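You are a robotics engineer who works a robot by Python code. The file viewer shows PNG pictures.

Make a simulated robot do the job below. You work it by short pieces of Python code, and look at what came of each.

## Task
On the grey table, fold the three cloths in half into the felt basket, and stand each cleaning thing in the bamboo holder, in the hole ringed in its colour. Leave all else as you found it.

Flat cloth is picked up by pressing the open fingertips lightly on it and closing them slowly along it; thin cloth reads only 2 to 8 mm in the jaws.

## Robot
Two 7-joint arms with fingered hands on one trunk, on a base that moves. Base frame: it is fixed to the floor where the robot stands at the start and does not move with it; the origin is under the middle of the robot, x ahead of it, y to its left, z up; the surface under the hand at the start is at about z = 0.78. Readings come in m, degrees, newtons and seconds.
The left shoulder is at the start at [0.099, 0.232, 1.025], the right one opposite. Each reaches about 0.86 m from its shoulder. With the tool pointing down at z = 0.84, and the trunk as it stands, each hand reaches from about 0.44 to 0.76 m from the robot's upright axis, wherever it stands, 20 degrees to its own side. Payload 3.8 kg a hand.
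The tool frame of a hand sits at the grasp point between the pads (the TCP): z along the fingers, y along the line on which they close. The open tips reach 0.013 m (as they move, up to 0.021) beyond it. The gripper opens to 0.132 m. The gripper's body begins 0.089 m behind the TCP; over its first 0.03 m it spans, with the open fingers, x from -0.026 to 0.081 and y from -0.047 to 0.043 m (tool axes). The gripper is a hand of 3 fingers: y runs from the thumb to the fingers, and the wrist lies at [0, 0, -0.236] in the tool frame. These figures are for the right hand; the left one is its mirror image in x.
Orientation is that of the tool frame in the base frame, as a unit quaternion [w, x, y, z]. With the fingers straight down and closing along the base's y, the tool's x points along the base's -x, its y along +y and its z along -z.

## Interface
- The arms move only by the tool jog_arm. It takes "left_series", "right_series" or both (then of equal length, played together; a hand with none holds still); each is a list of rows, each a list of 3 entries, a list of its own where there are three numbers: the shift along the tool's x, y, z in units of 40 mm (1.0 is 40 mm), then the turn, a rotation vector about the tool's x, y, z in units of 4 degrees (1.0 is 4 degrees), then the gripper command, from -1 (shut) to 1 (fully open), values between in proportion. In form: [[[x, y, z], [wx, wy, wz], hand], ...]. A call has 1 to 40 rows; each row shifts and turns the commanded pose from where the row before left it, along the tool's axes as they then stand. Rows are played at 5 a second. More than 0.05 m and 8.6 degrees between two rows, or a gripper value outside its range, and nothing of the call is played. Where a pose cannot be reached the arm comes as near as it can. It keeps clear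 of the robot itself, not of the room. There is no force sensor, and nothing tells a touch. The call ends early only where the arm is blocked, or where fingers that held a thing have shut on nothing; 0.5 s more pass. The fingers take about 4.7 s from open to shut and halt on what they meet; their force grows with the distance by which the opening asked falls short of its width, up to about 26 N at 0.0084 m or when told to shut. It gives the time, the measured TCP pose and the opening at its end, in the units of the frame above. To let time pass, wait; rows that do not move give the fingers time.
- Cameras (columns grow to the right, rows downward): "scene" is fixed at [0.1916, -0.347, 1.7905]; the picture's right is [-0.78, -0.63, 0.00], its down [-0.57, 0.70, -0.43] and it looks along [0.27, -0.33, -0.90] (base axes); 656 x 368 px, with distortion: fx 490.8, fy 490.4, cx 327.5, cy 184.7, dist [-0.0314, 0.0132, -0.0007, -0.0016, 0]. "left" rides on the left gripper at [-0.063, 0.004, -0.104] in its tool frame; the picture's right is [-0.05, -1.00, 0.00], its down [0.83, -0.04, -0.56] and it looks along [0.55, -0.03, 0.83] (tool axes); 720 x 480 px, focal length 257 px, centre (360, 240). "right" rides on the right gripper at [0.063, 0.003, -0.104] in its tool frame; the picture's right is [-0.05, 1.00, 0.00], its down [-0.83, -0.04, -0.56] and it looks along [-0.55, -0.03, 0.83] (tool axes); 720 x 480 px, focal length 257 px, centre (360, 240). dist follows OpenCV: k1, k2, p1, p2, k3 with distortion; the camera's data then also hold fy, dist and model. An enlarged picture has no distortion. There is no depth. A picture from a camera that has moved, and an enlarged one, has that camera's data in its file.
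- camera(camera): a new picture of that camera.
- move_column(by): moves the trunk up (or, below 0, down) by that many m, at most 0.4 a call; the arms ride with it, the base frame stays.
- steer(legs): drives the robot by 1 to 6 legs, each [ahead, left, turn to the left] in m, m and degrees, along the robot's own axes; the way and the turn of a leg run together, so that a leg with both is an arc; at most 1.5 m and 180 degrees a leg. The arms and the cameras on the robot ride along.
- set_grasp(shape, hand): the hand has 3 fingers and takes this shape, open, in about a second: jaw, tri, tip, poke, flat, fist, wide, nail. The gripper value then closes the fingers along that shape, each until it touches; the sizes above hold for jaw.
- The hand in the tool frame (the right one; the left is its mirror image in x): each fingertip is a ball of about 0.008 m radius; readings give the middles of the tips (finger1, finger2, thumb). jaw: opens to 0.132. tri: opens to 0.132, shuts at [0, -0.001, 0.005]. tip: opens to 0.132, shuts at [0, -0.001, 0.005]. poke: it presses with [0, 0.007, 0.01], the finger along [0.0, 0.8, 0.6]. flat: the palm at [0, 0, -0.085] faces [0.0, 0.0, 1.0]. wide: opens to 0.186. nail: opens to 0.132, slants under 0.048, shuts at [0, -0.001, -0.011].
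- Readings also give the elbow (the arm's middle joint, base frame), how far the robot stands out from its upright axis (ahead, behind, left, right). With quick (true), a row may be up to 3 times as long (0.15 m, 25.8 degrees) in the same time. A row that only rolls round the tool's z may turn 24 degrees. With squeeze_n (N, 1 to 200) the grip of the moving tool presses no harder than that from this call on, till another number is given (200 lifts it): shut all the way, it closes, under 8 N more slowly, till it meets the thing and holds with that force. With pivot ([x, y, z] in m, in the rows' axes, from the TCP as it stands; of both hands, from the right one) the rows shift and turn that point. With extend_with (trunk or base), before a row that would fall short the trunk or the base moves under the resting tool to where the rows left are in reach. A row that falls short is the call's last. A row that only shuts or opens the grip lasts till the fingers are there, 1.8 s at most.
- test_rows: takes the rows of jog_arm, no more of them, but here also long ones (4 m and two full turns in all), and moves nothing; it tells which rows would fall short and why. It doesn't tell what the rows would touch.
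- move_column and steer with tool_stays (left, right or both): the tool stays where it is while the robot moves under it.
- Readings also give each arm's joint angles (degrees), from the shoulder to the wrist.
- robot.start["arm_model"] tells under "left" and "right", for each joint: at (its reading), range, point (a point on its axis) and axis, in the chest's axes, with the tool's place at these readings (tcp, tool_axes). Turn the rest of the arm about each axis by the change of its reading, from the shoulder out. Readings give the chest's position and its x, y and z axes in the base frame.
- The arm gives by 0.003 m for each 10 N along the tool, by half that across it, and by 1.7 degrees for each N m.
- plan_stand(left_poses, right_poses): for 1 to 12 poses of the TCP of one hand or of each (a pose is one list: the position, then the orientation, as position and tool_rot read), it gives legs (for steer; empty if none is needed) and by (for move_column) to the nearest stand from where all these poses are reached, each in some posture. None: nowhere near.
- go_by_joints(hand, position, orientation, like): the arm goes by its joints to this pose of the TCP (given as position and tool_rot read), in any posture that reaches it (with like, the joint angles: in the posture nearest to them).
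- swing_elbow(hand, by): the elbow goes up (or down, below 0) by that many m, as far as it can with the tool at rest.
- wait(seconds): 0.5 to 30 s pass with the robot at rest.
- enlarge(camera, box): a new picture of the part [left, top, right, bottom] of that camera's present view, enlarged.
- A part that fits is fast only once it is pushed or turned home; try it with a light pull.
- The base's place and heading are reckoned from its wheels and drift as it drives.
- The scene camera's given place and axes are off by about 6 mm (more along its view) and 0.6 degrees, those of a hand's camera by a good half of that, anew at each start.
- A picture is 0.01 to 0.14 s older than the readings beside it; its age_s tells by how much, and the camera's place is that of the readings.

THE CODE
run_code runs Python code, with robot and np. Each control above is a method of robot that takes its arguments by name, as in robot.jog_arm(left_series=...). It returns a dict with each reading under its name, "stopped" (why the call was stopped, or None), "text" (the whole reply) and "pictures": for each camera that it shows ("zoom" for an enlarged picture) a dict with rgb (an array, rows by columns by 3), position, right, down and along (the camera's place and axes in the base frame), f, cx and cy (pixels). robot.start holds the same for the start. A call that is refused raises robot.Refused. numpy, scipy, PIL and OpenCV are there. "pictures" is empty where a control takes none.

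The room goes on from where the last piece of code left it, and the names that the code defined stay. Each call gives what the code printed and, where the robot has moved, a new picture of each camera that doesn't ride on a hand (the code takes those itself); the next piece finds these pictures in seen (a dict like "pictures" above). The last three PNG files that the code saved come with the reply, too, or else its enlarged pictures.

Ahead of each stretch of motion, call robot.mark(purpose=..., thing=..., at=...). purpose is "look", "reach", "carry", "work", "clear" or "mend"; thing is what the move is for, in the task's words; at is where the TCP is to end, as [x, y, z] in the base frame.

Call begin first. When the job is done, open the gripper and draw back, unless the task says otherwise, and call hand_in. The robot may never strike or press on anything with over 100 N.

Request:
begin()

```text
The code runs in /workdir/runs/start0.
t: 0.0
left_position: [0.3678, -0.0522, 0.9744]
left_tool_rot: [0.001, -0.002, 1.0, -0.001]
left_width: 0.1319
left_shape: jaw
left_fingertips: [[-0.0116, 0.0742, 0.0047], [0.0119, 0.0743, 0.005], [0.0, -0.0745, 0.0039]]
left_joint angles: [142.6, 37.9, -68.2, 103.1, -64.1, 97.5, 10.6]
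left_elbow: [0.3938, 0.241, 1.1591]
right_position: [0.3006, -0.4269, 0.9964]
right_tool_rot: [-0.002, 0.002, 1.0, -0.002]
right_width: 0.1319
right_shape: jaw
right_fingertips: [[0.0117, 0.0739, 0.005], [-0.0128, 0.0739, 0.0051], [-0.0002, -0.0751, 0.0038]]
right_joint angles: [-58.2, 93.0, 120.4, 117.8, -60.4, 110.8, 122.3]
right_elbow: [0.0559, -0.549, 1.1148]
trunk travel left (down, up): [-0.312, 0.17]
robot x, y, heading: [-0.0011, 0.001, 0.2]
stands out: [0.46, 0.29, 0.31, 0.62]
chest position: [0.0532, 0.0, 1.0127]
chest axes: [[0.8499, 0.0, -0.5269], [0.0, 1.0, 0.0], [0.5269, 0.0, 0.8499]]
at 0 s; pictures: scene
```

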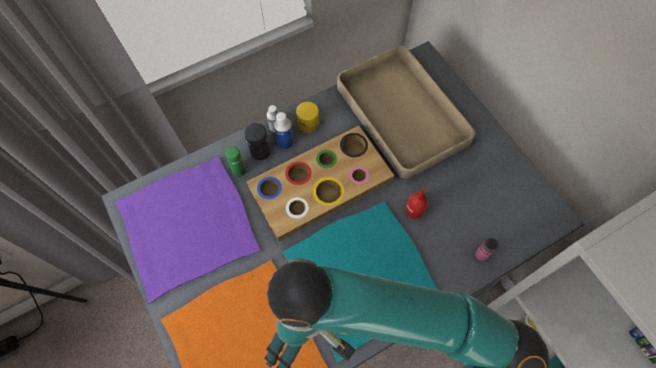

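```python
import json
from PIL import Image
print(robot.start.keys())
print(robot.start['arm_model'])
print({k:v for k,v in robot.start['pictures']['scene'].items() if k!='rgb'})
def sv(p,n): Image.fromarray(np.asarray(p['rgb']).astype(np.uint8)).save(n)
L0=robot.camera(camera='left'); print(L0['text'])
R0=robot.camera(camera='right')
sv(L0['pictures']['left'],'l0.png'); sv(R0['pictures']['right'],'r0.png')
Z=robot.enlarge(camera='scene',box=[210,90,400,240]); print(Z['text'])
sv(Z['pictures']['zoom'],'z0.png')
print({k:v for k,v in Z['pictures']['zoom'].items() if k!='rgb'}, Z['pictures']['zoom']['rgb'].shape)
```

```text
dict_keys(['stopped', 'text', 't', 'left_position', 'left_tool_rot', 'left_width', 'left_shape', 'left_fingertips', 'left_joint angles', 'left_elbow', 'right_position', 'right_tool_rot', 'right_width', 'right_shape', 'right_fingertips', 'right_joint angles', 'right_elbow', 'trunk travel left (down, up)', 'robot x, y, heading', 'stands out', 'chest position', 'chest axes', 'pictures', 'arm_model'])
{'left': {'at': [142.61, 37.91, -68.24, 103.13, -64.14, 97.49, 10.64], 'range': [[-66.0, 170.0], [-23.0, 147.0], [-147.0, 147.0], [2.0, 144.0], [-164.0, 164.0], [-115.0, 115.0], [-172.0, 172.0]], 'point': [[0.02, 0.1739, 0.0], [0.0324, 0.2321, 0.035], [0.0873, 0.2435, 0.1137], [0.2127, 0.2415, 0.3037], [0.2073, 0.1455, 0.3302], [0.1625, -0.0518, 0.3337], [0.1916, -0.0519, 0.287]], 'axis': [[0.0, -0.9553, -0.2955], [-0.7945, -0.1795, 0.5802], [-0.568, -0.1184, -0.8145], [0.8175, -0.1954, -0.5417], [0.2215, 0.975, -0.0174], [0.8349, -0.1805, 0.5199], [-0.5284, 0.0015, 0.849]], 'slides': [False, False, False, False, False, False, False], 'tcp': [0.2874, -0.0522, 0.1331], 'tool_axes': [[-0.849, -0.0043, -0.5284], [-0.0028, 1.0, -0.0035], [0.5284, -0.0015, -0.849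]]}, 'right': {'at': [-58.18, 92.97, 120.42, 117.76, -60.37, 110.85, 122.28], 'range': [[-66.0, 170.0], [-23.0, 147.0], [-147.0, 147.0], [2.0, 144.0], [-164.0, 164.0], [-115.0, 115.0], [-172.0, 172.0]], 'point': [[0.02, -0.1739, 0.0], [0.0027, -0.2401, 0.0092], [-0.0175, -0.3333, 0.0249], [-0.0515, -0.5493, 0.0881], [-0.0043, -0.5264, 0.1729], [0.0948, -0.4257, 0.3178], [0.1236, -0.4259, 0.2709]], 'axis': [[0.0, -0.9553, 0.2955], [-0.5273, 0.2511, 0.8117], [-0.2087, -0.9643, 0.1627], [-0.8718, 0.2589, 0.4159], [0.4894, 0.4979, 0.7159], [-0.4499, 0.8475, -0.2818], [0.5239, -0.0051, -0.8517]], 'slides': [False, False, False, False, False, False, False], 'tcp': [0.2186, -0.4269, 0.1165], 'tool_axes': [[-0.8517, 0.0039, -0.524], [0.006, 1.0, -0.0023], [0.5239, -0.0051, -0.8517]]}}
{'position': array([ 0.1916, -0.347 ,  1.7905]), 'right': array([-0.776 , -0.6307,  0.    ]), 'down': array([-0.5697,  0.7009, -0.429 ]), 'along': array([ 0.2706, -0.3329, -0.9033]), 'f': 490.8, 'cx': 327.5, 'cy': 184.7, 'fy': 490.4, 'dist': array([-0.0314,  0.0132, -0.0007, -0.0016,  0.    ]), 'model': 'radial', 'age_s': 0.069}
taken
2.48 times; it has an f, cx and cy of its own
{'position': array([ 0.1916, -0.347 ,  1.7905]), 'right': array([-0.776 , -0.6307,  0.    ]), 'down': array([-0.5697,  0.7009, -0.429 ]), 'along': array([ 0.2706, -0.3329, -0.9033]), 'f': 1217.5, 'cx': 383.6, 'cy': 235.4, 'age_s': 0.069} (373, 656, 3)
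at 0 s; pictures: l0.png, r0.png, z0.png
```

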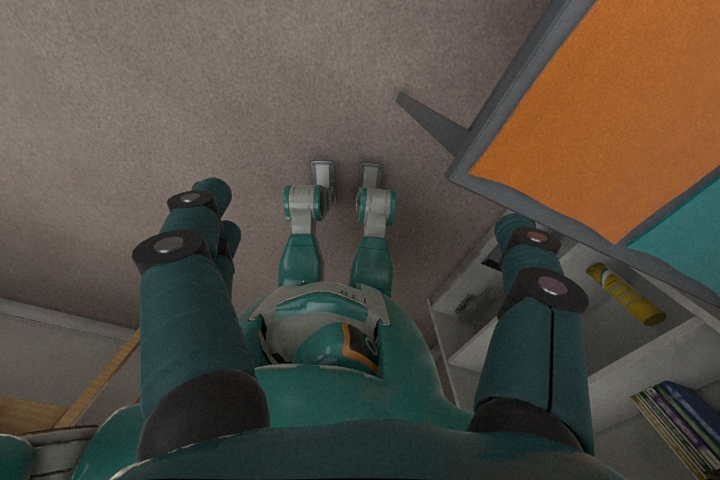

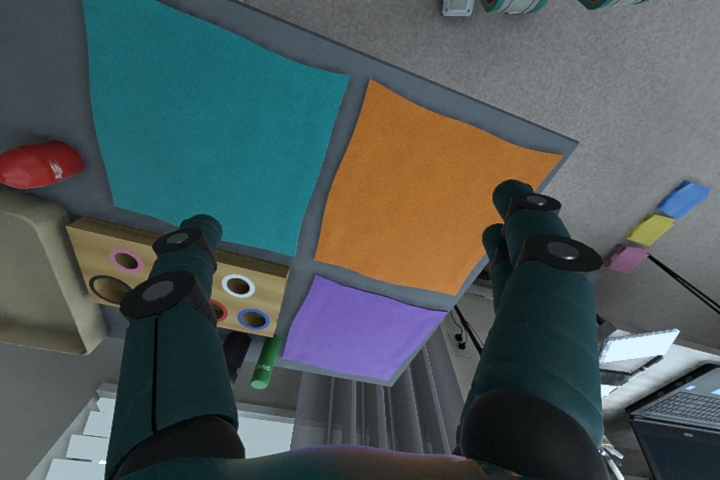

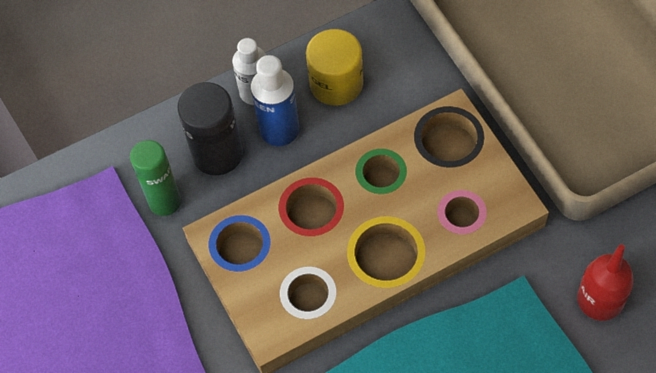

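```python
import cv2
from scipy.spatial.transform import Rotation as Rot
def ray(p,u,v):
    if 'dist' in p and p.get('dist') is not None:
        K=np.array([[p['f'],0,p['cx']],[0,p.get('fy',p['f']),p['cy']],[0,0,1]])
        x,y=cv2.undistortPoints(np.array([[[u,v]]],float),K,np.array(p['dist'],float))[0,0]
    else: x,y=(u-p['cx'])/p['f'],(v-p['cy'])/p['f']
    d=np.array(p['right'])*x+np.array(p['down'])*y+np.array(p['along'])
    return np.array(p['position']),d/np.linalg.norm(d)
def gp(p,u,v,z=0.78):
    o,d=ray(p,u,v); return o+d*(z-o[2])/d[2]
def pr(p,X):
    d=np.array(X)-p['position']; x,y,z=d@p['right'],d@p['down'],d@p['along']
    x/=z;y/=z
    if 'dist' in p and p.get('dist') is not None:
        k1,k2,p1,p2,k3=p['dist']; r2=x*x+y*y; k=1+k1*r2+k2*r2**2+k3*r2**3
        x,y=x*k+2*p1*x*y+p2*(r2+2*x*x), y*k+p1*(r2+2*y*y)+2*p2*x*y
    return np.array([p['cx']+p['f']*x,p['cy']+p.get('fy',p['f'])*y])
def tri(obs):
    A=np.zeros((3,3));b=np.zeros(3);rs=[]
    for p,u,v in obs:
        o,d=ray(p,u,v);M=np.eye(3)-np.outer(d,d);A+=M;b+=M@o;rs.append((o,M))
    X=np.linalg.solve(A,b);return X,[round(float(np.linalg.norm(M@(X-o))),4) for o,M in rs]
np.set_printoptions(precision=4,suppress=True)
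S0=robot.start['pictures']['scene']; r0=R0['pictures']['right']; l0=L0['pictures']['left']; z0=Z['pictures']['zoom']
for n,uv in dict(tab1=(103,196),tab2=(429,42),tab3=(583,225),p1=(116,203),p2=(219,157),p3=(259,251),p4=(148,301),o1=(161,319),o2=(272,261),t1=(284,251),t2=(386,202),t3=(438,288)).items(): print(n,gp(S0,*uv))
for n,uv in dict(tabc=(578,142),o1=(563,154),o2=(370,79),o3=(314,260),o4=(454,295),t1=(349,75),t2=(296,256),t3=(114,206),p1=(316,275),p2=(447,312),p3=(388,381),p4=(283,357)).items(): print('r',n,gp(r0,*uv))
print(tri([(S0,272,261),(r0,314,260)]),tri([(S0,161,319),(r0,454,295)]),tri([(S0,386,202),(r0,114,206)]),tri([(S0,259,251),(r0,316,275)]),tri([(S0,148,301),(r0,447,312)]))
print(tri([(l0,469,174),(r0,563,154)]),tri([(l0,617,245),(r0,370,79)]))
z1=robot.enlarge(camera='scene',box=[320,30,500,190])['pictures']['zoom']; sv(z1,'z1.png')
z2=robot.enlarge(camera='scene',box=[390,175,530,280])['pictures']['zoom']; sv(z2,'z2.png')
z3=robot.enlarge(camera='scene',box=[215,95,330,185])['pictures']['zoom']; sv(z3,'z3.png')
```

```text
tab1 [ 0.8706 -0.3768  0.78  ]
tab2 [ 0.5497 -1.2156  0.78  ]
tab3 [-0.0075 -0.9996  0.78  ]
p1 [ 0.8342 -0.3842  0.78  ]
p2 [ 0.7369 -0.6148  0.78  ]
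p3 [ 0.5089 -0.5046  0.78  ]
p4 [ 0.6133 -0.2809  0.78  ]
o1 [ 0.5656 -0.2729  0.78  ]
o2 [ 0.4725 -0.5057  0.78  ]
t1 [ 0.4673 -0.5385  0.78  ]
t2 [ 0.3653 -0.7688  0.78  ]
t3 [ 0.1657 -0.6797  0.78  ]
r tabc [ 0.3238 -0.1694  0.78  ]
r o1 [ 0.3372 -0.1818  0.78  ]
r o2 [ 0.2468 -0.414   0.78  ]
r o3 [ 0.484  -0.5104  0.78  ]
r o4 [ 0.5731 -0.2789  0.78  ]
r t1 [ 0.242  -0.4358  0.78  ]
r t2 [ 0.4747 -0.5373  0.78  ]
r t3 [ 0.3759 -0.7722  0.78  ]
r p1 [ 0.5152 -0.512   0.78  ]
r p2 [ 0.6164 -0.2853  0.78  ]
r p3 [ 0.8508 -0.3921  0.78  ]
r p4 [ 0.7428 -0.6179  0.78  ]
(array([ 0.4656, -0.5028,  0.8042]), [0.001, 0.001]) (array([ 0.5665, -0.277 ,  0.7837]), [0.0044, 0.0044]) (array([ 0.3678, -0.7633,  0.7895]), [0.0044, 0.0044]) (array([ 0.5042, -0.5054,  0.7932]), [0.0029, 0.0029]) (array([ 0.6144, -0.2833,  0.7804]), [0.0026, 0.0026])
(array([ 0.3358, -0.1834,  0.7826]), [0.0007, 0.0007]) (array([ 0.2476, -0.4147,  0.7868]), [0.0012, 0.0012])
at 0 s; pictures: z1.png, z2.png, z3.png
```

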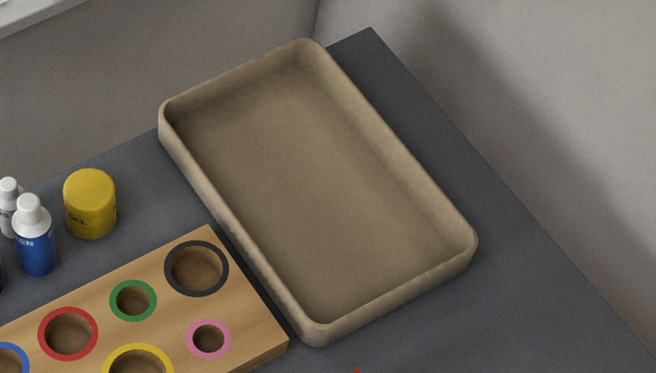

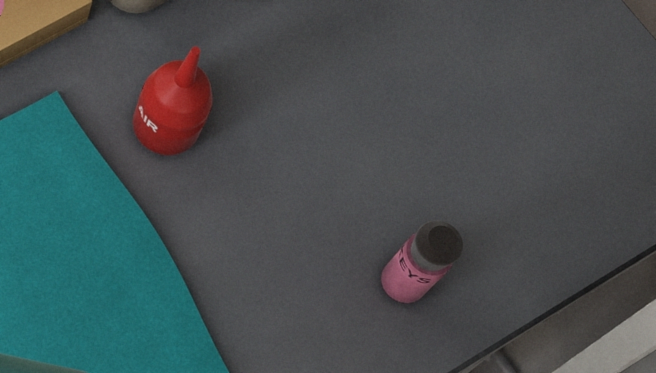

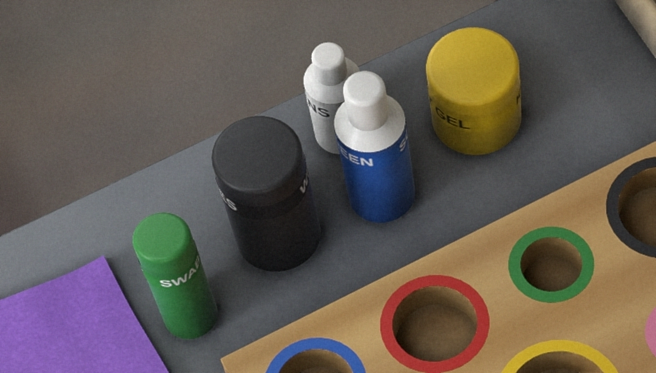

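```python
TH=np.radians(-21.3)
A=np.array([np.cos(TH),np.sin(TH),0]);Lf=np.array([-np.sin(TH),np.cos(TH),0]);UP=np.array([0,0,1.])
def W(a,l,z): return A*a+Lf*l+UP*z
def T(X): X=np.array(X); return np.array([X@A,X@Lf,X[2]])
def prN(p,X):
    d=X-p['position']; x,y,z=d@p['right'],d@p['down'],d@p['along']
    bad=z<1e-3; z=np.where(bad,1,z); x=x/z;y=y/z
    if p.get('dist') is not None:
        k1,k2,p1,p2,k3=p['dist']; r2=x*x+y*y; k=1+k1*r2+k2*r2**2+k3*r2**3
        x,y=x*k+2*p1*x*y+p2*(r2+2*x*x), y*k+p1*(r2+2*y*y)+2*p2*x*y
    u=p['cx']+p['f']*x; v=p['cy']+p.get('fy',p['f'])*y
    return np.where(bad,-1,u),np.where(bad,-1,v)
def ortho(p,z=0.78,ar=(0.25,1.05),lr=(-1.0,0.05),s=1000,grid=0.1):
    aa=ar[1]-np.arange(int((ar[1]-ar[0])*s))/s; ll=lr[1]-np.arange(int((lr[1]-lr[0])*s))/s
    X=aa[:,None,None]*A+ll[None,:,None]*Lf+UP*z
    u,v=prN(p,X)
    im=cv2.remap(np.asarray(p['rgb']).astype(np.uint8),u.astype(np.float32),v.astype(np.float32),cv2.INTER_CUBIC)
    if grid:
        ov=im.copy()
        for a in np.arange(np.ceil(ar[0]/grid)*grid,ar[1],grid):
            y=int(round((ar[1]-a)*s)); cv2.line(ov,(0,y),(im.shape[1],y),(255,255,255),1); cv2.putText(im,'%.2f'%a,(2,y-2),0,0.4,(255,255,0),1);cv2.putText(ov,'%.2f'%a,(2,y-2),0,0.4,(255,255,0),1)
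        for l in np.arange(np.ceil(lr[0]/grid)*grid,lr[1],grid):
            x=int(round((lr[1]-l)*s)); cv2.line(ov,(x,0),(x,im.shape[0]),(255,255,255),1); cv2.putText(im,'%.2f'%l,(x+2,12),0,0.4,(255,255,0),1);cv2.putText(ov,'%.2f'%l,(x+2,12),0,0.4,(255,255,0),1)
        im=cv2.addWeighted(im,0.7,ov,0.3,0)
    return im
Image.fromarray(ortho(S0)).save('o1.png')
Image.fromarray(ortho(r0)).save('o2.png')
z4=robot.enlarge(camera='scene',box=[420,190,656,368])['pictures']['zoom']; sv(z4,'z4.png')
```

```text
at 0 s; pictures: o1.png, o2.png, z4.png
```

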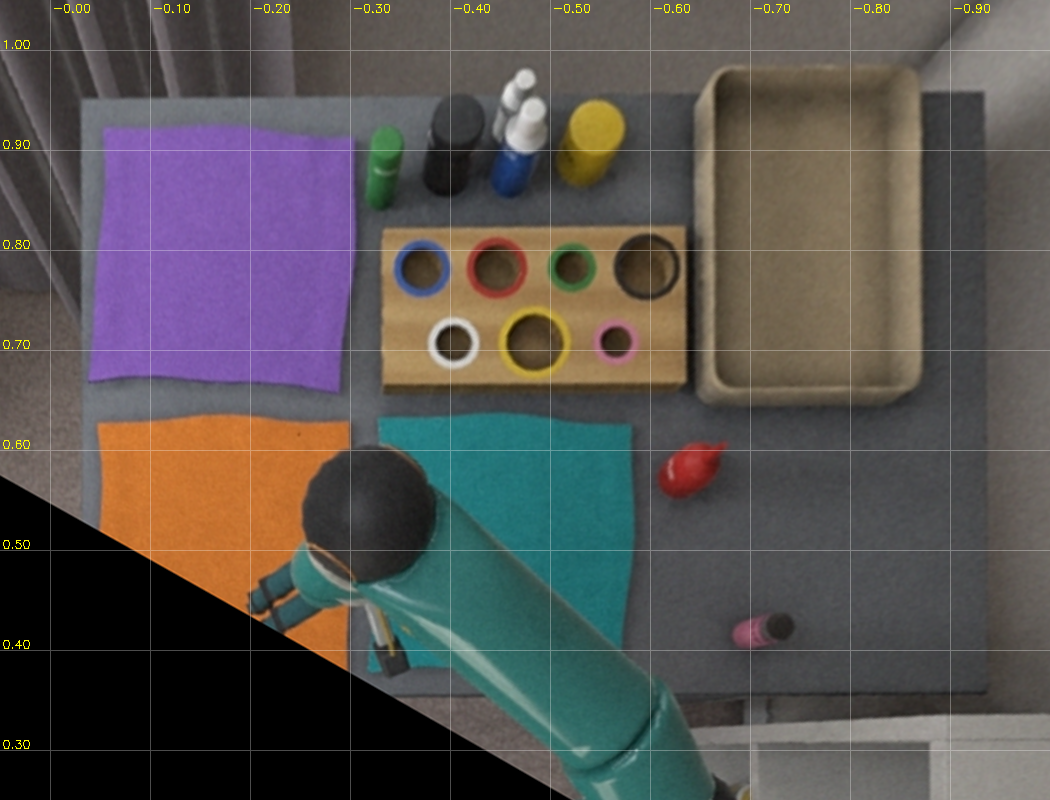

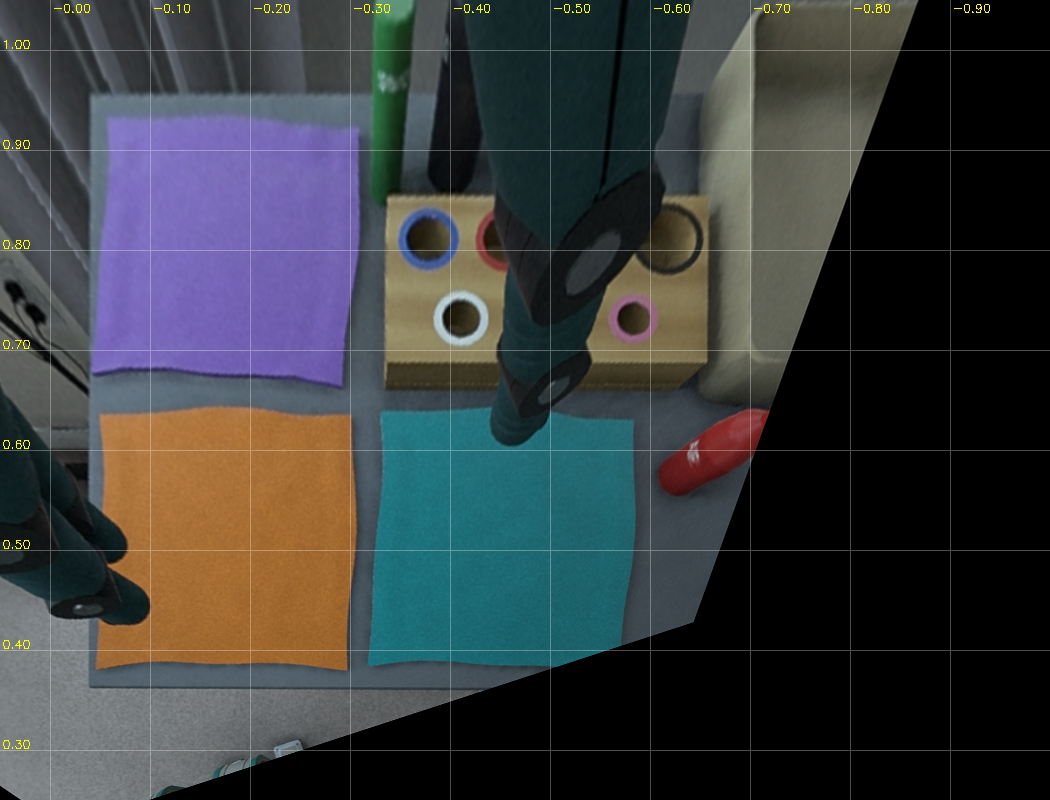

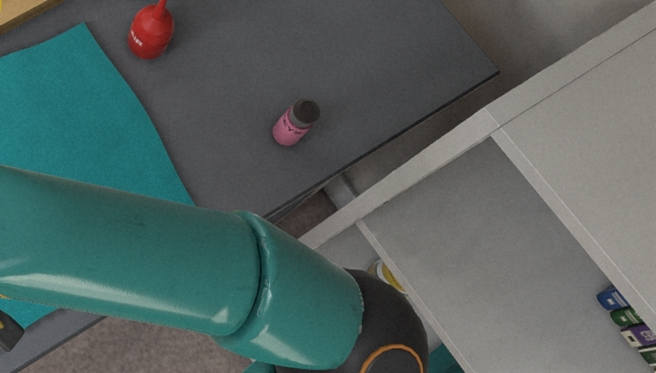

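```python
zl1=robot.enlarge(camera='left',box=[400,200,720,480])['pictures']['zoom']; sv(zl1,'zl1.png')
zl2=robot.enlarge(camera='left',box=[220,70,500,400])['pictures']['zoom']; sv(zl2,'zl2.png')
Image.fromarray(ortho(l0,z=0,ar=(-0.6,1.0),lr=(-1.2,0.6),s=500,grid=0.2)).save('o3.png')
print(T(l0['position']),T(S0['position']),T(r0['position']))
for n,uv in dict(foot1=(322,161),foot2=(370,163),leg=(400,94),sh=(428,298)).items(): print(n,gp(l0,*uv,z=0),T(gp(l0,*uv,z=0)))
```

```text
[0.4185 0.1117 1.0785] [ 0.3046 -0.2537  1.7905] [ 0.3753 -0.3071  1.0997]
foot1 [0.1031 0.0912 0.    ] [0.063  0.1224 0.    ]
foot2 [ 0.1061 -0.1102  0.    ] [ 0.1389 -0.0641  0.    ]
leg [ 0.3645 -0.2001  0.    ] [ 0.4123 -0.054   0.    ]
sh [-0.675  -0.5169  0.    ] [-0.4411 -0.7268  0.    ]
at 0 s; pictures: zl1.png, zl2.png, o3.png
```

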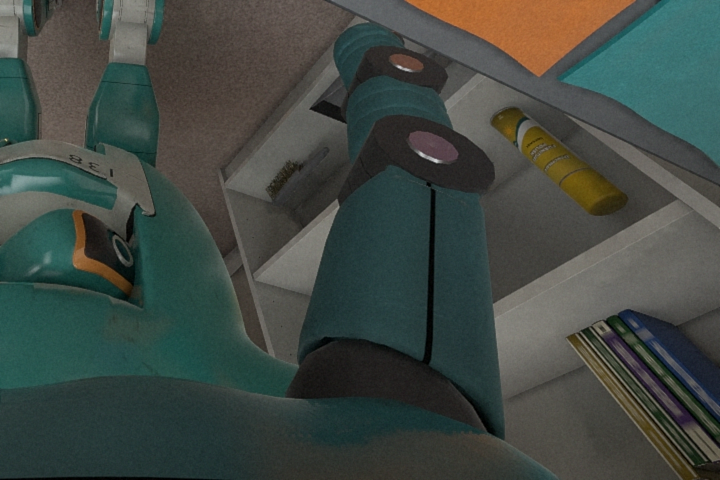

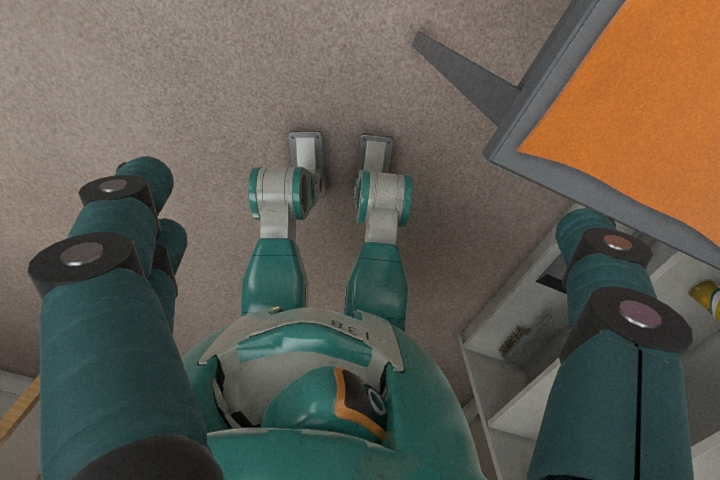

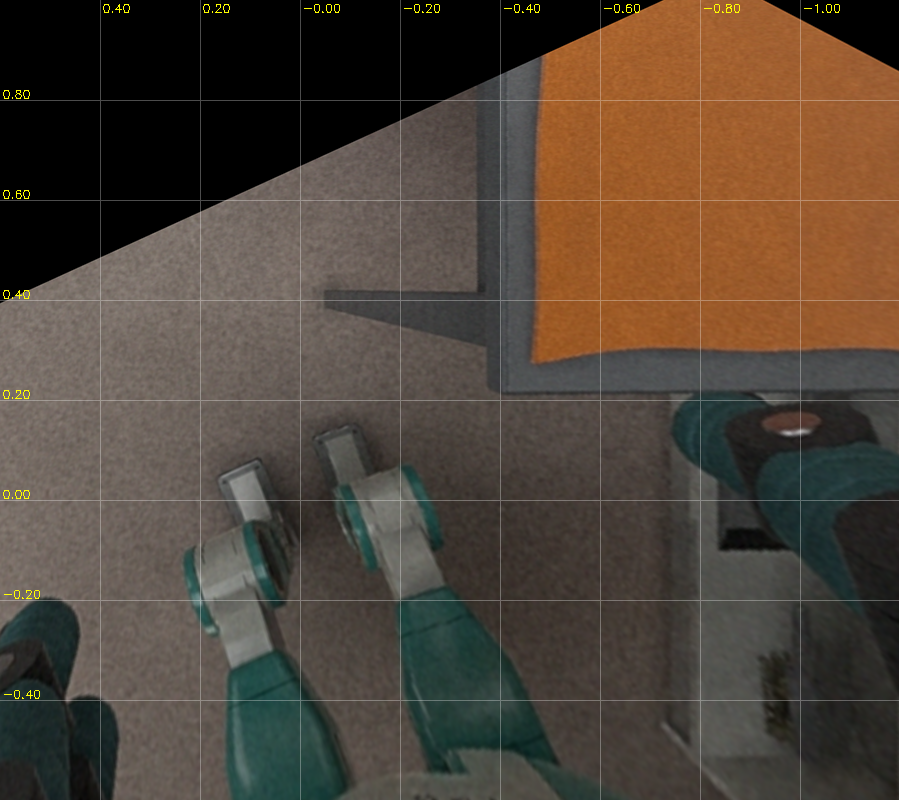

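```python
from scipy.optimize import least_squares
AM=robot.start['arm_model']
def q2R(q): return Rot.from_quat([q[1],q[2],q[3],q[0]]).as_matrix()
def R2q(R):
    q=Rot.from_matrix(R).as_quat(); return [float(q[3]),float(q[0]),float(q[1]),float(q[2])]
def rodr(ax,t):
    x,y,z=ax; K=np.array([[0,-z,y],[z,0,-x],[-y,x,0]]); return np.eye(3)+np.sin(t)*K+(1-np.cos(t))*K@K
MD={h:dict(at=np.array(AM[h]['at']),rg=np.array(AM[h]['range']),pt=np.array(AM[h]['point']),ax=np.array(AM[h]['axis'])/np.linalg.norm(AM[h]['axis'],axis=1)[:,None],tcp=np.array(AM[h]['tcp']),R=np.array(AM[h]['tool_axes']).T) for h in ('left','right')}
def fk(h,q,ch):
    m=MD[h]; R=ch[1].copy(); t=ch[0].copy(); pts=[];axs=[]
    for i in range(7):
        pts.append(R@m['pt'][i]+t); axs.append(R@m['ax'][i])
        Ri=rodr(m['ax'][i],np.radians(q[i]-m['at'][i])); t=t+R@(m['pt'][i]-Ri@m['pt'][i]); R=R@Ri
    return R@m['tcp']+t,R@m['R'],np.array(pts),np.array(axs)
st=robot.start
CH0=(np.array(st['chest position']),np.array(st['chest axes']).T)
for h in MD:
    p,R,pts,_=fk(h,st[h+'_joint angles'],CH0); print(p,R2q(R));print(pts)
def ori(z,y):
    z=np.array(z,float);z/=np.linalg.norm(z);y=np.array(y,float);y-=z*(y@z);y/=np.linalg.norm(y);return np.c_[np.cross(y,z),y,z]
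def pose(p,R): return [float(x) for x in p]+R2q(R)
for d in (0.7,0.8,0.9,1.0,1.2):
    r=robot.plan_stand(left_poses=[pose([d,0.232,0.785],ori([0,0,-1],[0,1,0]))]); print(d,r['text'])
r=robot.plan_stand(left_poses=[pose(W(0.89,-0.70,0.79),ori(-UP,Lf)),pose(W(0.89,-0.80,0.92),ori(-UP,Lf))],right_poses=[pose(W(0.71,-0.70,0.79),ori(-UP,Lf)),pose(W(0.71,-0.80,0.92),ori(-UP,Lf))]); print(r)
```

```text
[ 0.3674 -0.0523  0.9746] [0.0004408548300993482, -0.00177504850535434, 0.9999978471175464, -0.0009801071854446848]
[[ 0.0702  0.1739  1.0022]
 [ 0.0992  0.2321  1.0254]
 [ 0.1873  0.2435  1.0633]
 [ 0.394   0.2415  1.1587]
 [ 0.4034  0.1455  1.1841]
 [ 0.3672 -0.0518  1.2109]
 [ 0.3673 -0.0519  1.1559]]
[ 0.3006 -0.4267  0.9963] [-0.0017171651386720008, 0.0017623491004807562, 0.9999932475094564, -0.002729543006766625]
[[ 0.0702 -0.1739  1.0022]
 [ 0.0603 -0.2401  1.0191]
 [ 0.0515 -0.3333  1.0431]
 [ 0.056  -0.5493  1.1147]
 [ 0.1409 -0.5263  1.1618]
 [ 0.3014 -0.4254  1.2326]
 [ 0.3012 -0.4256  1.1775]]
0.7 legs: [[0.15, 0.075, 0.0]]
by: 0.0
0.8 legs: [[0.15, 0.075, 0.0], [0.0, 0.0, -15.0]]
by: 0.0
0.9 legs: [[0.375, 0.15, 0.0]]
by: 0.0
1.0 legs: [[0.375, 0.15, 0.0], [0.0, 0.0, -15.0]]
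by: 0.0
1.2 legs: [[0.6, 0.375, 0.0], [0.0, 0.0, -30.0]]
by: 0.0
{'stopped': None, 'text': 'legs: None\nby: None', 'legs': None, 'by': None, 'pictures': {}}
at 0 s; pictures: scene
```

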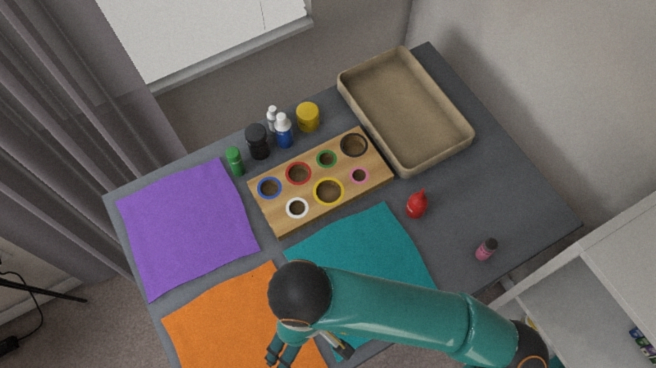

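```python
from scipy.spatial.transform import Slerp
ST=dict(robot.start)
def upd(r):
    global ST
    for k,v in r.items():
        if k not in('pictures',): ST[k]=v
    return r
def cur(h): return np.array(ST[h+'_position'],float),q2R(ST[h+'_tool_rot'])
def rows_from(p0,R0,poses):
    rows=[];p,R=p0,R0
    for p1,R1,g in poses:
        d=R.T@(p1-p)/0.04; w=np.degrees(Rot.from_matrix(R.T@R1).as_rotvec())/4
        rows.append([[float(x) for x in d],[float(x) for x in w],float(g)]); p,R=p1,R1
    return rows
def Rz(deg): return rodr(UP,np.radians(deg))
def stand2T(s):  # table stand (a,l,phi) -> base pos, R
    return W(s[0],s[1],0),Rz(s[2]-21.3)
def now_stand():
    x,y,hd=ST['robot x, y, heading']; return np.array([x,y,0]),Rz(hd)
def asif(s,p,R):
    t,Q=stand2T(s); t0,Q0=now_stand(); return Q0@Q.T@(p-t)+t0,Q0@Q.T@R
s=(0.02,-0.12,-35)
pl,Rl=asif(s,W(0.595,-0.45,0.85),ori(-UP,Lf)); pr_,Rr=asif(s,W(0.425,-0.45,0.85),ori(-UP,Lf))
print(pl,pr_)
r=robot.test_rows(left_series=rows_from(*cur('left'),[(pl,Rl,0)]),right_series=rows_from(*cur('right'),[(pr_,Rr,0)])); print(r)
r=robot.test_rows(left_series=rows_from(*cur('left'),[(np.array([0.8,0.2,0.8]),cur('left')[1],0)])); print(r)
r=robot.test_rows(left_series=rows_from(*cur('left'),[(np.array([0.74,0.2,0.8]),cur('left')[1],0)])); print(r)
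r=robot.test_rows(left_series=rows_from(*cur('left'),[(np.array([0.70,0.2,0.8]),cur('left')[1],0)])); print(r)
```

```text
[0.659  0.0628 0.85  ] [ 0.5201 -0.0352  0.85  ]
{'stopped': None, 'text': 'right hand would fall short: row 1 (row 1: joint 2 at its end (1 is at the shoulder); short by 0.138 m and 10.0 degrees; another posture of the arm reaches the last pose; with extend_with the robot looks for a place from which the rows are in reach)\nleft fingertips at the last pose, as now bent (base frame): [[0.626, 0.13, 0.845], [0.606, 0.117, 0.845], [0.702, 0.002, 0.846]]\nright fingertips at the last pose, as now bent (base frame): [[0.467, 0.018, 0.845], [0.487, 0.032, 0.845], [0.563, -0.097, 0.846]]', 'right hand would fall short': 'row 1 (row 1: joint 2 at its end (1 is at the shoulder); short by 0.138 m and 10.0 degrees; another posture of the arm reaches the last pose; with extend_with the robot looks for a place from which the rows are in reach)', 'left fingertips at the last pose, as now bent (base frame)': [[0.626, 0.13, 0.845], [0.606, 0.117, 0.845], [0.702, 0.002, 0.846]], 'right fingertips at the last pose, as now bent (base frame)': [[0.467, 0.018, 0.845], [0.487, 0.032, 0.845], [0.563, -0.097, 0.846]], 'pictures': {}}
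{'stopped': None, 'text': 'left hand would fall short: row 1 (row 1: the arm is stretched; short by 0.102 m and 0.0 degrees; no clear posture reaches the last pose from here; it does with the base 0.2 m ahead and 0.0 to the left; with extend_with the robot looks for a place from which the rows are in reach)\nleft fingertips at the last pose, as now bent (base frame): [[0.811, 0.274, 0.795], [0.787, 0.274, 0.795], [0.8, 0.125, 0.796]]', 'left hand would fall short': 'row 1 (row 1: the arm is stretched; short by 0.102 m and 0.0 degrees; no clear posture reaches the last pose from here; it does with the base 0.2 m ahead and 0.0 to the left; with extend_with the robot looks for a place from which the rows are in reach)', 'left fingertips at the last pose, as now bent (base frame)': [[0.811, 0.274, 0.795], [0.787, 0.274, 0.795], [0.8, 0.125, 0.796]], 'pictures': {}}
{'stopped': None, 'text': 'left hand would fall short: row 1 (row 1: the arm is stretched; short by 0.023 m and 0.0 degrees; no clear posture reaches the last pose from here; it does with the base 0.1 m ahead and 0.0 to the left; it does with the tool turned by [0.0, -15.0, 0.0] degrees about the base axes; with extend_with the robot looks for a place from which the rows are in reach)\nleft fingertips at the last pose, as now bent (base frame): [[0.751, 0.274, 0.795], [0.727, 0.274, 0.795], [0.74, 0.125, 0.796]]', 'left hand would fall short': 'row 1 (row 1: the arm is stretched; short by 0.023 m and 0.0 degrees; no clear posture reaches the last pose from here; it does with the base 0.1 m ahead and 0.0 to the left; it does with the tool turned by [0.0, -15.0, 0.0] degrees about the base axes; with extend_with the robot looks for a place from which the rows are in reach)', 'left fingertips at the last pose, as now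 bent (base frame)': [[0.751, 0.274, 0.795], [0.727, 0.274, 0.795], [0.74, 0.125, 0.796]], 'pictures': {}}
{'stopped': None, 'text': 'every row is in reach\nleft fingertips at the last pose, as now bent (base frame): [[0.711, 0.274, 0.795], [0.687, 0.274, 0.795], [0.7, 0.125, 0.796]]', 'every row is in reach': '', 'left fingertips at the last pose, as now bent (base frame)': [[0.711, 0.274, 0.795], [0.687, 0.274, 0.795], [0.7, 0.125, 0.796]], 'pictures': {}}
at 0 s; pictures: scene
```

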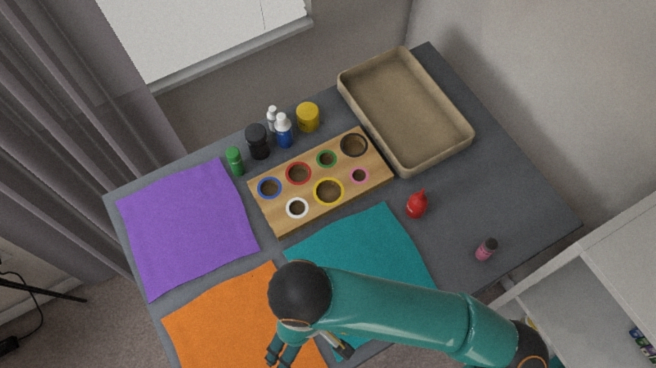

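```python
def ik(h,p,R,q0,ch,it=60,null=0.15):
    m=MD[h]; q=np.array(q0,float); lo,hi=m['rg'][:,0]+2,m['rg'][:,1]-2; mid=(lo+hi)/2; hr=(hi-lo)/2
    for k in range(it):
        pp,RR,pts,axs=fk(h,q,ch)
        e=np.r_[p-pp,0.3*Rot.from_matrix(R@RR.T).as_rotvec()]
        J=np.r_[np.cross(axs,pp-pts).T,0.3*axs.T]
        Ji=J.T@np.linalg.inv(J@J.T+2e-4*np.eye(6))
        x=(q-mid)/hr; g=-(x**5)*null*(1 if k<it-8 else 0)
        dq=Ji@e+(np.eye(7)-np.linalg.pinv(J)@J)@g
        n=np.abs(dq).max()
        if n>0.3: dq*=0.3/n
        q=np.clip(q+np.degrees(dq),lo,hi)
        if n<3e-4: break
    pp,RR,pts,axs=fk(h,q,ch)
    return q,np.linalg.norm(p-pp),np.degrees(np.linalg.norm(Rot.from_matrix(R@RR.T).as_rotvec())),pts
def chest_at(s):
    t,Q=stand2T(s); return (Q@CH0[0]+t,Q@CH0[1])
def ikm(h,p,R,ch,n=8,seed=0):
    rng=np.random.default_rng(seed); m=MD[h]; out=[]
    for i in range(n):
        q0=np.array([40,40,-30,70,0,40,0.])*(np.array([1,1,1,1,1,1,1]))+rng.normal(0,50,7)
        q0=np.clip(q0,m['rg'][:,0]+5,m['rg'][:,1]-5)
        q,ep,er,pts=ik(h,p,R,q0,ch,it=100)
        if ep<0.002 and er<1: out.append((np.minimum(q-m['rg'][:,0],m['rg'][:,1]-q).min(),q,pts))
    out.sort(key=lambda x:-x[0]); return out
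s=(0.0,-0.175,0)
for h,l in (('left',-0.09),('right',-0.26)):
  for nm,y in (('-a',-A),('+a',A)):
    o=ikm(h,W(0.51,l,0.785),ori(-UP,y),chest_at(s))
    print(h,nm)
    for m_,q,pts in o[:5]: print('   ',round(m_),q.round(0),T(pts[3]).round(2))
```

```text
left -a
    35 [124.  55. -87. 102. -82.  80.  73.] [0.4  0.18 1.07]
    35 [123.  55. -87. 102. -82.  80.  73.] [0.4  0.18 1.07]
    35 [123.  55. -87. 102. -82.  80.  73.] [0.4  0.18 1.07]
    35 [123.  55. -87. 102. -82.  80.  73.] [0.4  0.18 1.07]
    34 [123.  55. -86. 102. -83.  81.  73.] [0.4  0.18 1.06]
left +a
    34 [ 122.   55.  -85.  102.  -83.   81. -107.] [0.4  0.18 1.06]
    32 [120.  55. -82. 102.  95. -83.  73.] [0.4  0.18 1.05]
    32 [120.  55. -82. 102.  95. -83.  73.] [0.4  0.18 1.05]
    32 [120.  55. -82. 102.  95. -83.  73.] [0.4  0.18 1.05]
    32 [120.  55. -82. 102.  95. -83.  73.] [0.4  0.19 1.05]
right -a
    35 [124.  55. -87. 102. -82.  80.  73.] [ 0.4  -0.53  1.07]
    35 [123.  55. -87. 102. -82.  80.  73.] [ 0.4  -0.53  1.07]
    35 [123.  55. -87. 102. -82.  80.  73.] [ 0.4  -0.53  1.07]
    35 [123.  55. -87. 102. -82.  80.  73.] [ 0.4  -0.53  1.07]
    34 [123.  55. -86. 102. -83.  81.  73.] [ 0.4  -0.53  1.06]
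right +a
    34 [ 122.   55.  -85.  102.  -83.   81. -107.] [ 0.4  -0.53  1.06]
    32 [120.  55. -82. 102.  95. -83.  73.] [ 0.4  -0.53  1.05]
    32 [120.  55. -82. 102.  95. -83.  73.] [ 0.4  -0.53  1.05]
    32 [120.  55. -82. 102.  95. -83.  73.] [ 0.4  -0.53  1.05]
    32 [120.  55. -82. 102.  95. -83.  73.] [ 0.4  -0.53  1.05]
at 0 s; pictures: none, as the robot has not moved
```

```python
def segd(p0,p1,q0,q1):
    t=np.linspace(0,1,12)[:,None]; P=p0+(p1-p0)*t;Q=q0+(q1-q0)*t
    return np.linalg.norm(P[:,None]-Q[None],axis=2).min()
def shelfd(pts):
    best=9
    for i,j in((1,3),(3,5)):
        for t in np.linspace(0,1,10):
            a,l,z=T(pts[i]+(pts[j]-pts[i])*t)
            best=min(best,np.linalg.norm([max(a-0.325,0),max(l+0.727,0),max(z-1.03,0)]))
    return best
def lean(th,be=0):  # fingers point to -l by th; to +a by be
    R=ori(-UP,Lf); return rodr(A,-np.radians(th))@R@rodr([0,1,0],-np.radians(be))
print(T(lean(30,10)[:,2]))
QN=np.array([123,55,-87,102,-82,80,73.])
for s in [(0.18,-0.38,-35),(0.18,-0.40,-35),(0.2,-0.40,-30),(0.2,-0.40,-40),(0.18,-0.42,-45),(0.2,-0.38,-20)]:
    ch=chest_at(s); print(s)
    for l,z,thl,thr in((-0.80,0.92,50,40),(-0.75,0.84,45,35),(-0.705,0.795,35,25),(-0.705,0.795,25,15)):
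        ql,el,_,pl=ik('left',W(0.875,l,z),lean(thl),QN,ch,150); qr,er,_,pr_=ik('right',W(0.715,l,z),lean(thr),QN,ch,150)
        print('  ',l,thl,'err',round(el,3),round(er,3),ql.round(0),qr.round(0),'arms',round(min(segd(pl[3],pl[5],pr_[3],pr_[5]),segd(pl[3],pl[5],pr_[5],W(0.715,l,z))),3),'shelf',round(shelfd(pr_),3))
```

```text
[ 0.1736 -0.4924 -0.8529]
(0.18, -0.38, -35)
   -0.8 50 err 0.0 0.0 [118.  40. -62.  35. -70.  58. -41.] [ 142.   19. -102.   47.  -96.   98.  108.] arms 0.147 shelf 0.066
   -0.75 45 err 0.0 0.0 [110.  48. -65.  51. -72.  54. -36.] [ 136.   15. -101.   50.  -95.   94.  116.] arms 0.153 shelf 0.053
   -0.705 35 err 0.0 0.0 [109.  51. -69.  55. -75.  58. -33.] [133.  14. -98.  50. -91.  90. 119.] arms 0.155 shelf 0.048
   -0.705 25 err 0.0 0.0 [115.  44. -74.  43. -76.  68. -33.] [131.  18. -94.  50. -86.  88. 115.] arms 0.153 shelf 0.033
(0.18, -0.4, -35)
   -0.8 50 err 0.0 0.0 [116.  45. -61.  44. -71.  57. -37.] [ 142.   17. -102.   47.  -95.   98.  110.] arms 0.152 shelf 0.056
   -0.75 45 err 0.0 0.0 [108.  52. -64.  57. -72.  53. -35.] [ 137.   13. -101.   50.  -94.   95.  118.] arms 0.154 shelf 0.045
   -0.705 35 err 0.0 0.0 [107.  55. -69.  60. -75.  58. -32.] [133.  11. -98.  49. -90.  91. 120.] arms 0.156 shelf 0.038
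   -0.705 25 err 0.0 0.0 [114.  49. -74.  50. -77.  67. -31.] [132.  16. -94.  50. -85.  88. 116.] arms 0.155 shelf 0.024
(0.2, -0.4, -30)
   -0.8 50 err 0.0 0.0 [119.  37. -62.  41. -72.  57. -37.] [ 144.   30. -104.   67.  -93.   99.  120.] arms 0.152 shelf 0.05
   -0.75 45 err 0.0 0.0 [111.  45. -65.  54. -74.  53. -34.] [ 138.   26. -103.   68.  -92.   95.  128.] arms 0.155 shelf 0.041
   -0.705 35 err 0.0 0.0 [110.  48. -70.  58. -77.  58. -30.] [134.  24. -99.  68. -89.  90. 131.] arms 0.157 shelf 0.031
   -0.705 25 err 0.0 0.0 [116.  41. -75.  48. -77.  67. -31.] [132.  29. -95.  69. -85.  87. 127.] arms 0.155 shelf 0.022
(0.2, -0.4, -40)
   -0.8 50 err 0.0 0.0 [111.  58. -61.  62. -74.  53. -26.] [ 144.   12. -101.   46.  -95.   98.  109.] arms 0.161 shelf 0.06
   -0.75 45 err 0.0 0.0 [104.  64. -64.  71. -75.  49. -25.] [ 138.    8. -100.   49.  -94.   94.  117.] arms 0.161 shelf 0.048
   -0.705 35 err 0.0 0.0 [103.  66. -68.  74. -78.  55. -23.] [134.   7. -97.  49. -90.  90. 119.] arms 0.162 shelf 0.041
   -0.705 25 err 0.0 0.0 [110.  61. -73.  67. -79.  65. -22.] [133.  11. -93.  49. -85.  88. 116.] arms 0.162 shelf 0.027
(0.18, -0.42, -45)
   -0.8 50 err 0.0 0.01 [107.  69. -60.  68. -71.  53. -27.] [ 142.   -6.  -95.   19. -102.   97.   96.] arms 0.17 shelf 0.068
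   -0.75 45 err 0.0 0.005 [ 99.  75. -63.  76. -70.  48. -29.] [ 136.  -13.  -94.   15. -101.   94.  100.] arms 0.167 shelf 0.072
   -0.705 35 err 0.0 0.006 [ 98.  77. -66.  78. -74.  53. -27.] [134. -14. -90.  16. -96.  91. 103.] arms 0.168 shelf 0.072
   -0.705 25 err 0.0 0.004 [105.  72. -71.  72. -77.  64. -24.] [133. -13. -87.  11. -91.  90.  97.] arms 0.167 shelf 0.072
(0.2, -0.38, -20)
   -0.8 50 err 0.037 0.0 [128.   9. -60.   4. -65.  61. -56.] [ 143.   49. -105.   82.  -95.  102.  126.] arms 0.127 shelf 0.055
   -0.75 45 err 0.014 0.0 [123.  10. -63.   4. -65.  62. -60.] [ 137.   44. -104.   84.  -94.   96.  135.] arms 0.115 shelf 0.044
   -0.705 35 err 0.002 0.0 [121.  14. -73.  11. -65.  65. -54.] [ 132.   43. -100.   84.  -91.   91.  137.] arms 0.125 shelf 0.036
   -0.705 25 err 0.024 0.0 [124.   9. -74.   4. -72.  72. -52.] [129.  48. -95.  84. -87.  87. 133.] arms 0.127 shelf 0.024
at 0 s; pictures: none, as the robot has not moved
```

```python
X,e=tri([(z4,358,222),(zl1,683,200)]);print(T(X),e)
lf=T(X)[1]
def gl(p,u,v,l):
    o,d=ray(p,u,v); return T(o+d*(l-o@Lf)/(d@Lf))
for lf in (lf,-0.727):
  print(lf,gl(z4,491,133,lf),gl(z4,499,127,lf),gl(z4,484,109,lf),gl(z4,358,222,lf),gl(zl1,683,200,lf))
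zs=robot.enlarge(camera='scene',box=[500,220,620,320])['pictures']['zoom']; sv(zs,'z4.png')
zr=robot.enlarge(camera='right',box=[0,130,300,400])['pictures']['zoom']; sv(zr,'zr.png')
zo=robot.enlarge(camera='right',box=[280,60,600,320])['pictures']['zoom']; sv(zo,'zo.png')
```

```text
[ 0.3116 -0.7352  0.7099] [0.0068, 0.0068]
-0.7352437317454198 [ 0.3082 -0.7352  1.0159] [ 0.3087 -0.7352  1.03  ] [ 0.3258 -0.7352  1.0299] [ 0.3049 -0.7352  0.7073] [ 0.3184 -0.7352  0.7108]
-0.727 [ 0.3081 -0.727   1.0291] [ 0.3086 -0.727   1.0431] [ 0.3254 -0.727   1.0429] [ 0.3049 -0.727   0.7258] [ 0.3194 -0.727   0.7144]
at 0 s; pictures: z4.png, zr.png, zo.png
```

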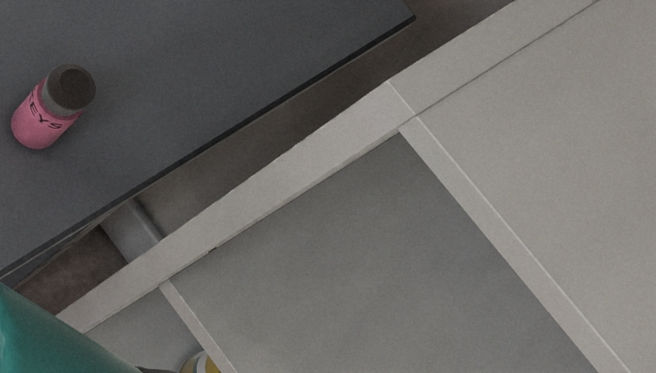

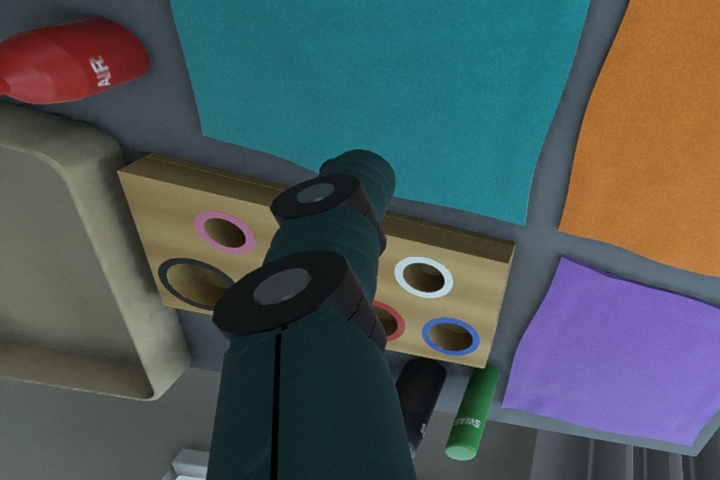

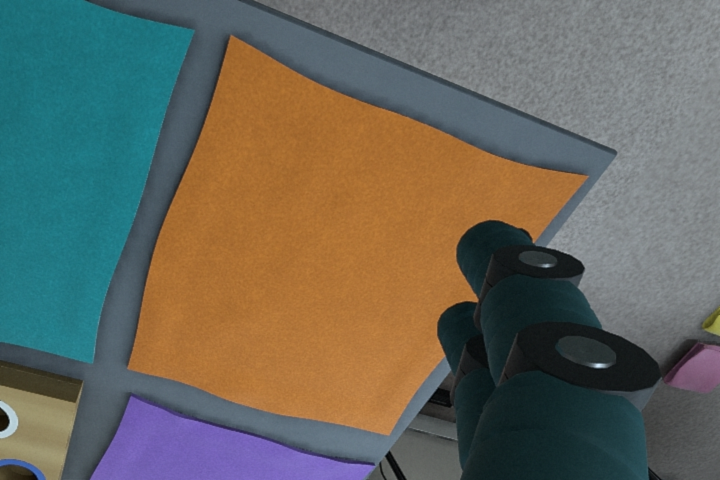

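```python
def G(w): return float(np.clip(2*w/0.132-1,-1,1))
CMD={h:[*cur(h),1.0] for h in('left','right')}
def interp(keys,n,ease=True,smooth=0):
    # keys: list of (p,R,g); returns n poses; keys spaced by given times
    pass
def seg(a,b,n,ease=False):
    sl=Slerp([0,1],Rot.from_matrix([a[1],b[1]])); out=[]
    for i in range(1,n+1):
        t=i/n
        if ease: t=0.5*t+0.5*(t*t*(3-2*t))
        out.append((a[0]+(b[0]-a[0])*t,sl(t).as_matrix(),a[2]+(b[2]-a[2])*t))
    return out
def need(a,b,v=0.035,w=6.5):
    return max(1,int(np.ceil(max(np.linalg.norm(b[0]-a[0])/v,np.degrees(np.linalg.norm(Rot.from_matrix(a[1].T@b[1]).as_rotvec()))/w))))
def build(keys,v=0.035,w=6.5,smooth=1,start=None):
    # keys: list of dict(left=(p,R,g),right=(p,R,g),n=optional)
    hs=[h for h in('left','right') if any(h in k for k in keys)]
    last={h:tuple((start or CMD)[h]) for h in hs}; P={h:[last[h]] for h in hs}
    for k in keys:
        tg={h:k.get(h,last[h]) for h in hs}
        n=max([need(last[h],tg[h],k.get('v',v),k.get('w',w)) for h in hs]+[k.get('n',1)])
        for h in hs: P[h]+=seg(last[h],tg[h],n); last[h]=tg[h]
    for h in hs:
        for _ in range(smooth):
            Q=P[h]; N=[Q[0]]
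            for i in range(1,len(Q)-1):
                rv=(Rot.from_matrix(Q[i][1].T@Q[i-1][1]).as_rotvec()+Rot.from_matrix(Q[i][1].T@Q[i+1][1]).as_rotvec())/4
                N.append(((Q[i-1][0]+2*Q[i][0]+Q[i+1][0])/4,Q[i][1]@Rot.from_rotvec(rv).as_matrix(),Q[i][2]))
            P[h]=N+[Q[-1]]
    return {h:P[h][1:] for h in hs}
def series(P): return {h+'_series':rows_from(CMD[h][0],CMD[h][1],P[h]) for h in P}
def test(P):
    r=robot.test_rows(**series(P)); print(len(list(P.values())[0]),'rows:',[l for l in r['text'].split('\n') if 'fingertips' not in l]); return r
def show(r=None):
    for h in('left','right'):
        p,R=cur(h); print(h,'T',T(p),'dev',T(p-CMD[h][0]),'ang %.1f'%np.degrees(np.linalg.norm(Rot.from_matrix(R.T@CMD[h][1]).as_rotvec())),'w',ST[h+'_width'],'q',np.round(ST[h+'_joint angles']).astype(int),'elb',T(ST[h+'_elbow']).round(3))
    x,y,hd=ST['robot x, y, heading']; print('t',ST['t'],'stand',T([x,y,0])[:2],hd+21.3,'chest',T(ST['chest position']),'stopped',ST['stopped'])
def play(P,**kw):
    r=upd(robot.jog_arm(**series(P),**kw))
    for h in P: CMD[h]=list(P[h][-1])
    if r['stopped']: print(r['text'])
    show(); return r
def sync(hs=('left','right')):
    for h in hs: CMD[h][0],CMD[h][1]=cur(h)
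S1=(0.0,-0.175,0)
Rpick=ori(-UP,-A)
pl,Rl=asif(S1,W(0.51,-0.095,0.89),Rpick); pr_,Rr=asif(S1,W(0.51,-0.255,0.89),Rpick)
P=build([dict(left=(pl,Rl,G(0.06)))]); test(P)
qr,e,_,pts=ik('right',pr_,Rr,QN,CH0,150); print(qr.round(),e,pl,pr_)
q0=np.array(ST['right_joint angles'])
for t in np.linspace(0,1,9):
    p,R,pts,_=fk('right',q0+(qr-q0)*t,CH0); print(T(p).round(2),T(pts[3]).round(2),T(R[:,2]).round(2))
```

```text
14 rows: ['every row is in reach']
[134.  56. -84.  99. -72.  89.  71.] 9.765927292439574e-09 [0.5086 0.0828 0.89  ] [ 0.5092 -0.0772  0.89  ]
[ 0.44 -0.29  1.  ] [ 0.25 -0.49  1.11] [-0.   -0.01 -1.  ]
[ 0.45 -0.3   0.96] [ 0.24 -0.51  1.06] [-0.01  0.16 -0.99]
[ 0.47 -0.28  0.92] [ 0.26 -0.51  1.  ] [-0.05  0.34 -0.94]
[ 0.49 -0.23  0.88] [ 0.3  -0.48  0.95] [-0.13  0.49 -0.86]
[ 0.51 -0.14  0.85] [ 0.36 -0.44  0.91] [-0.25  0.55 -0.8 ]
[ 0.51 -0.04  0.85] [ 0.42 -0.38  0.91] [-0.35  0.51 -0.79]
[0.49 0.04 0.86] [ 0.47 -0.3   0.95] [-0.38  0.37 -0.85]
[0.48 0.1  0.87] [ 0.5  -0.24  1.03] [-0.26  0.19 -0.95]
[0.5  0.11 0.89] [ 0.49 -0.19  1.12] [ 0. -0. -1.]
at 0 s; pictures: scene
```

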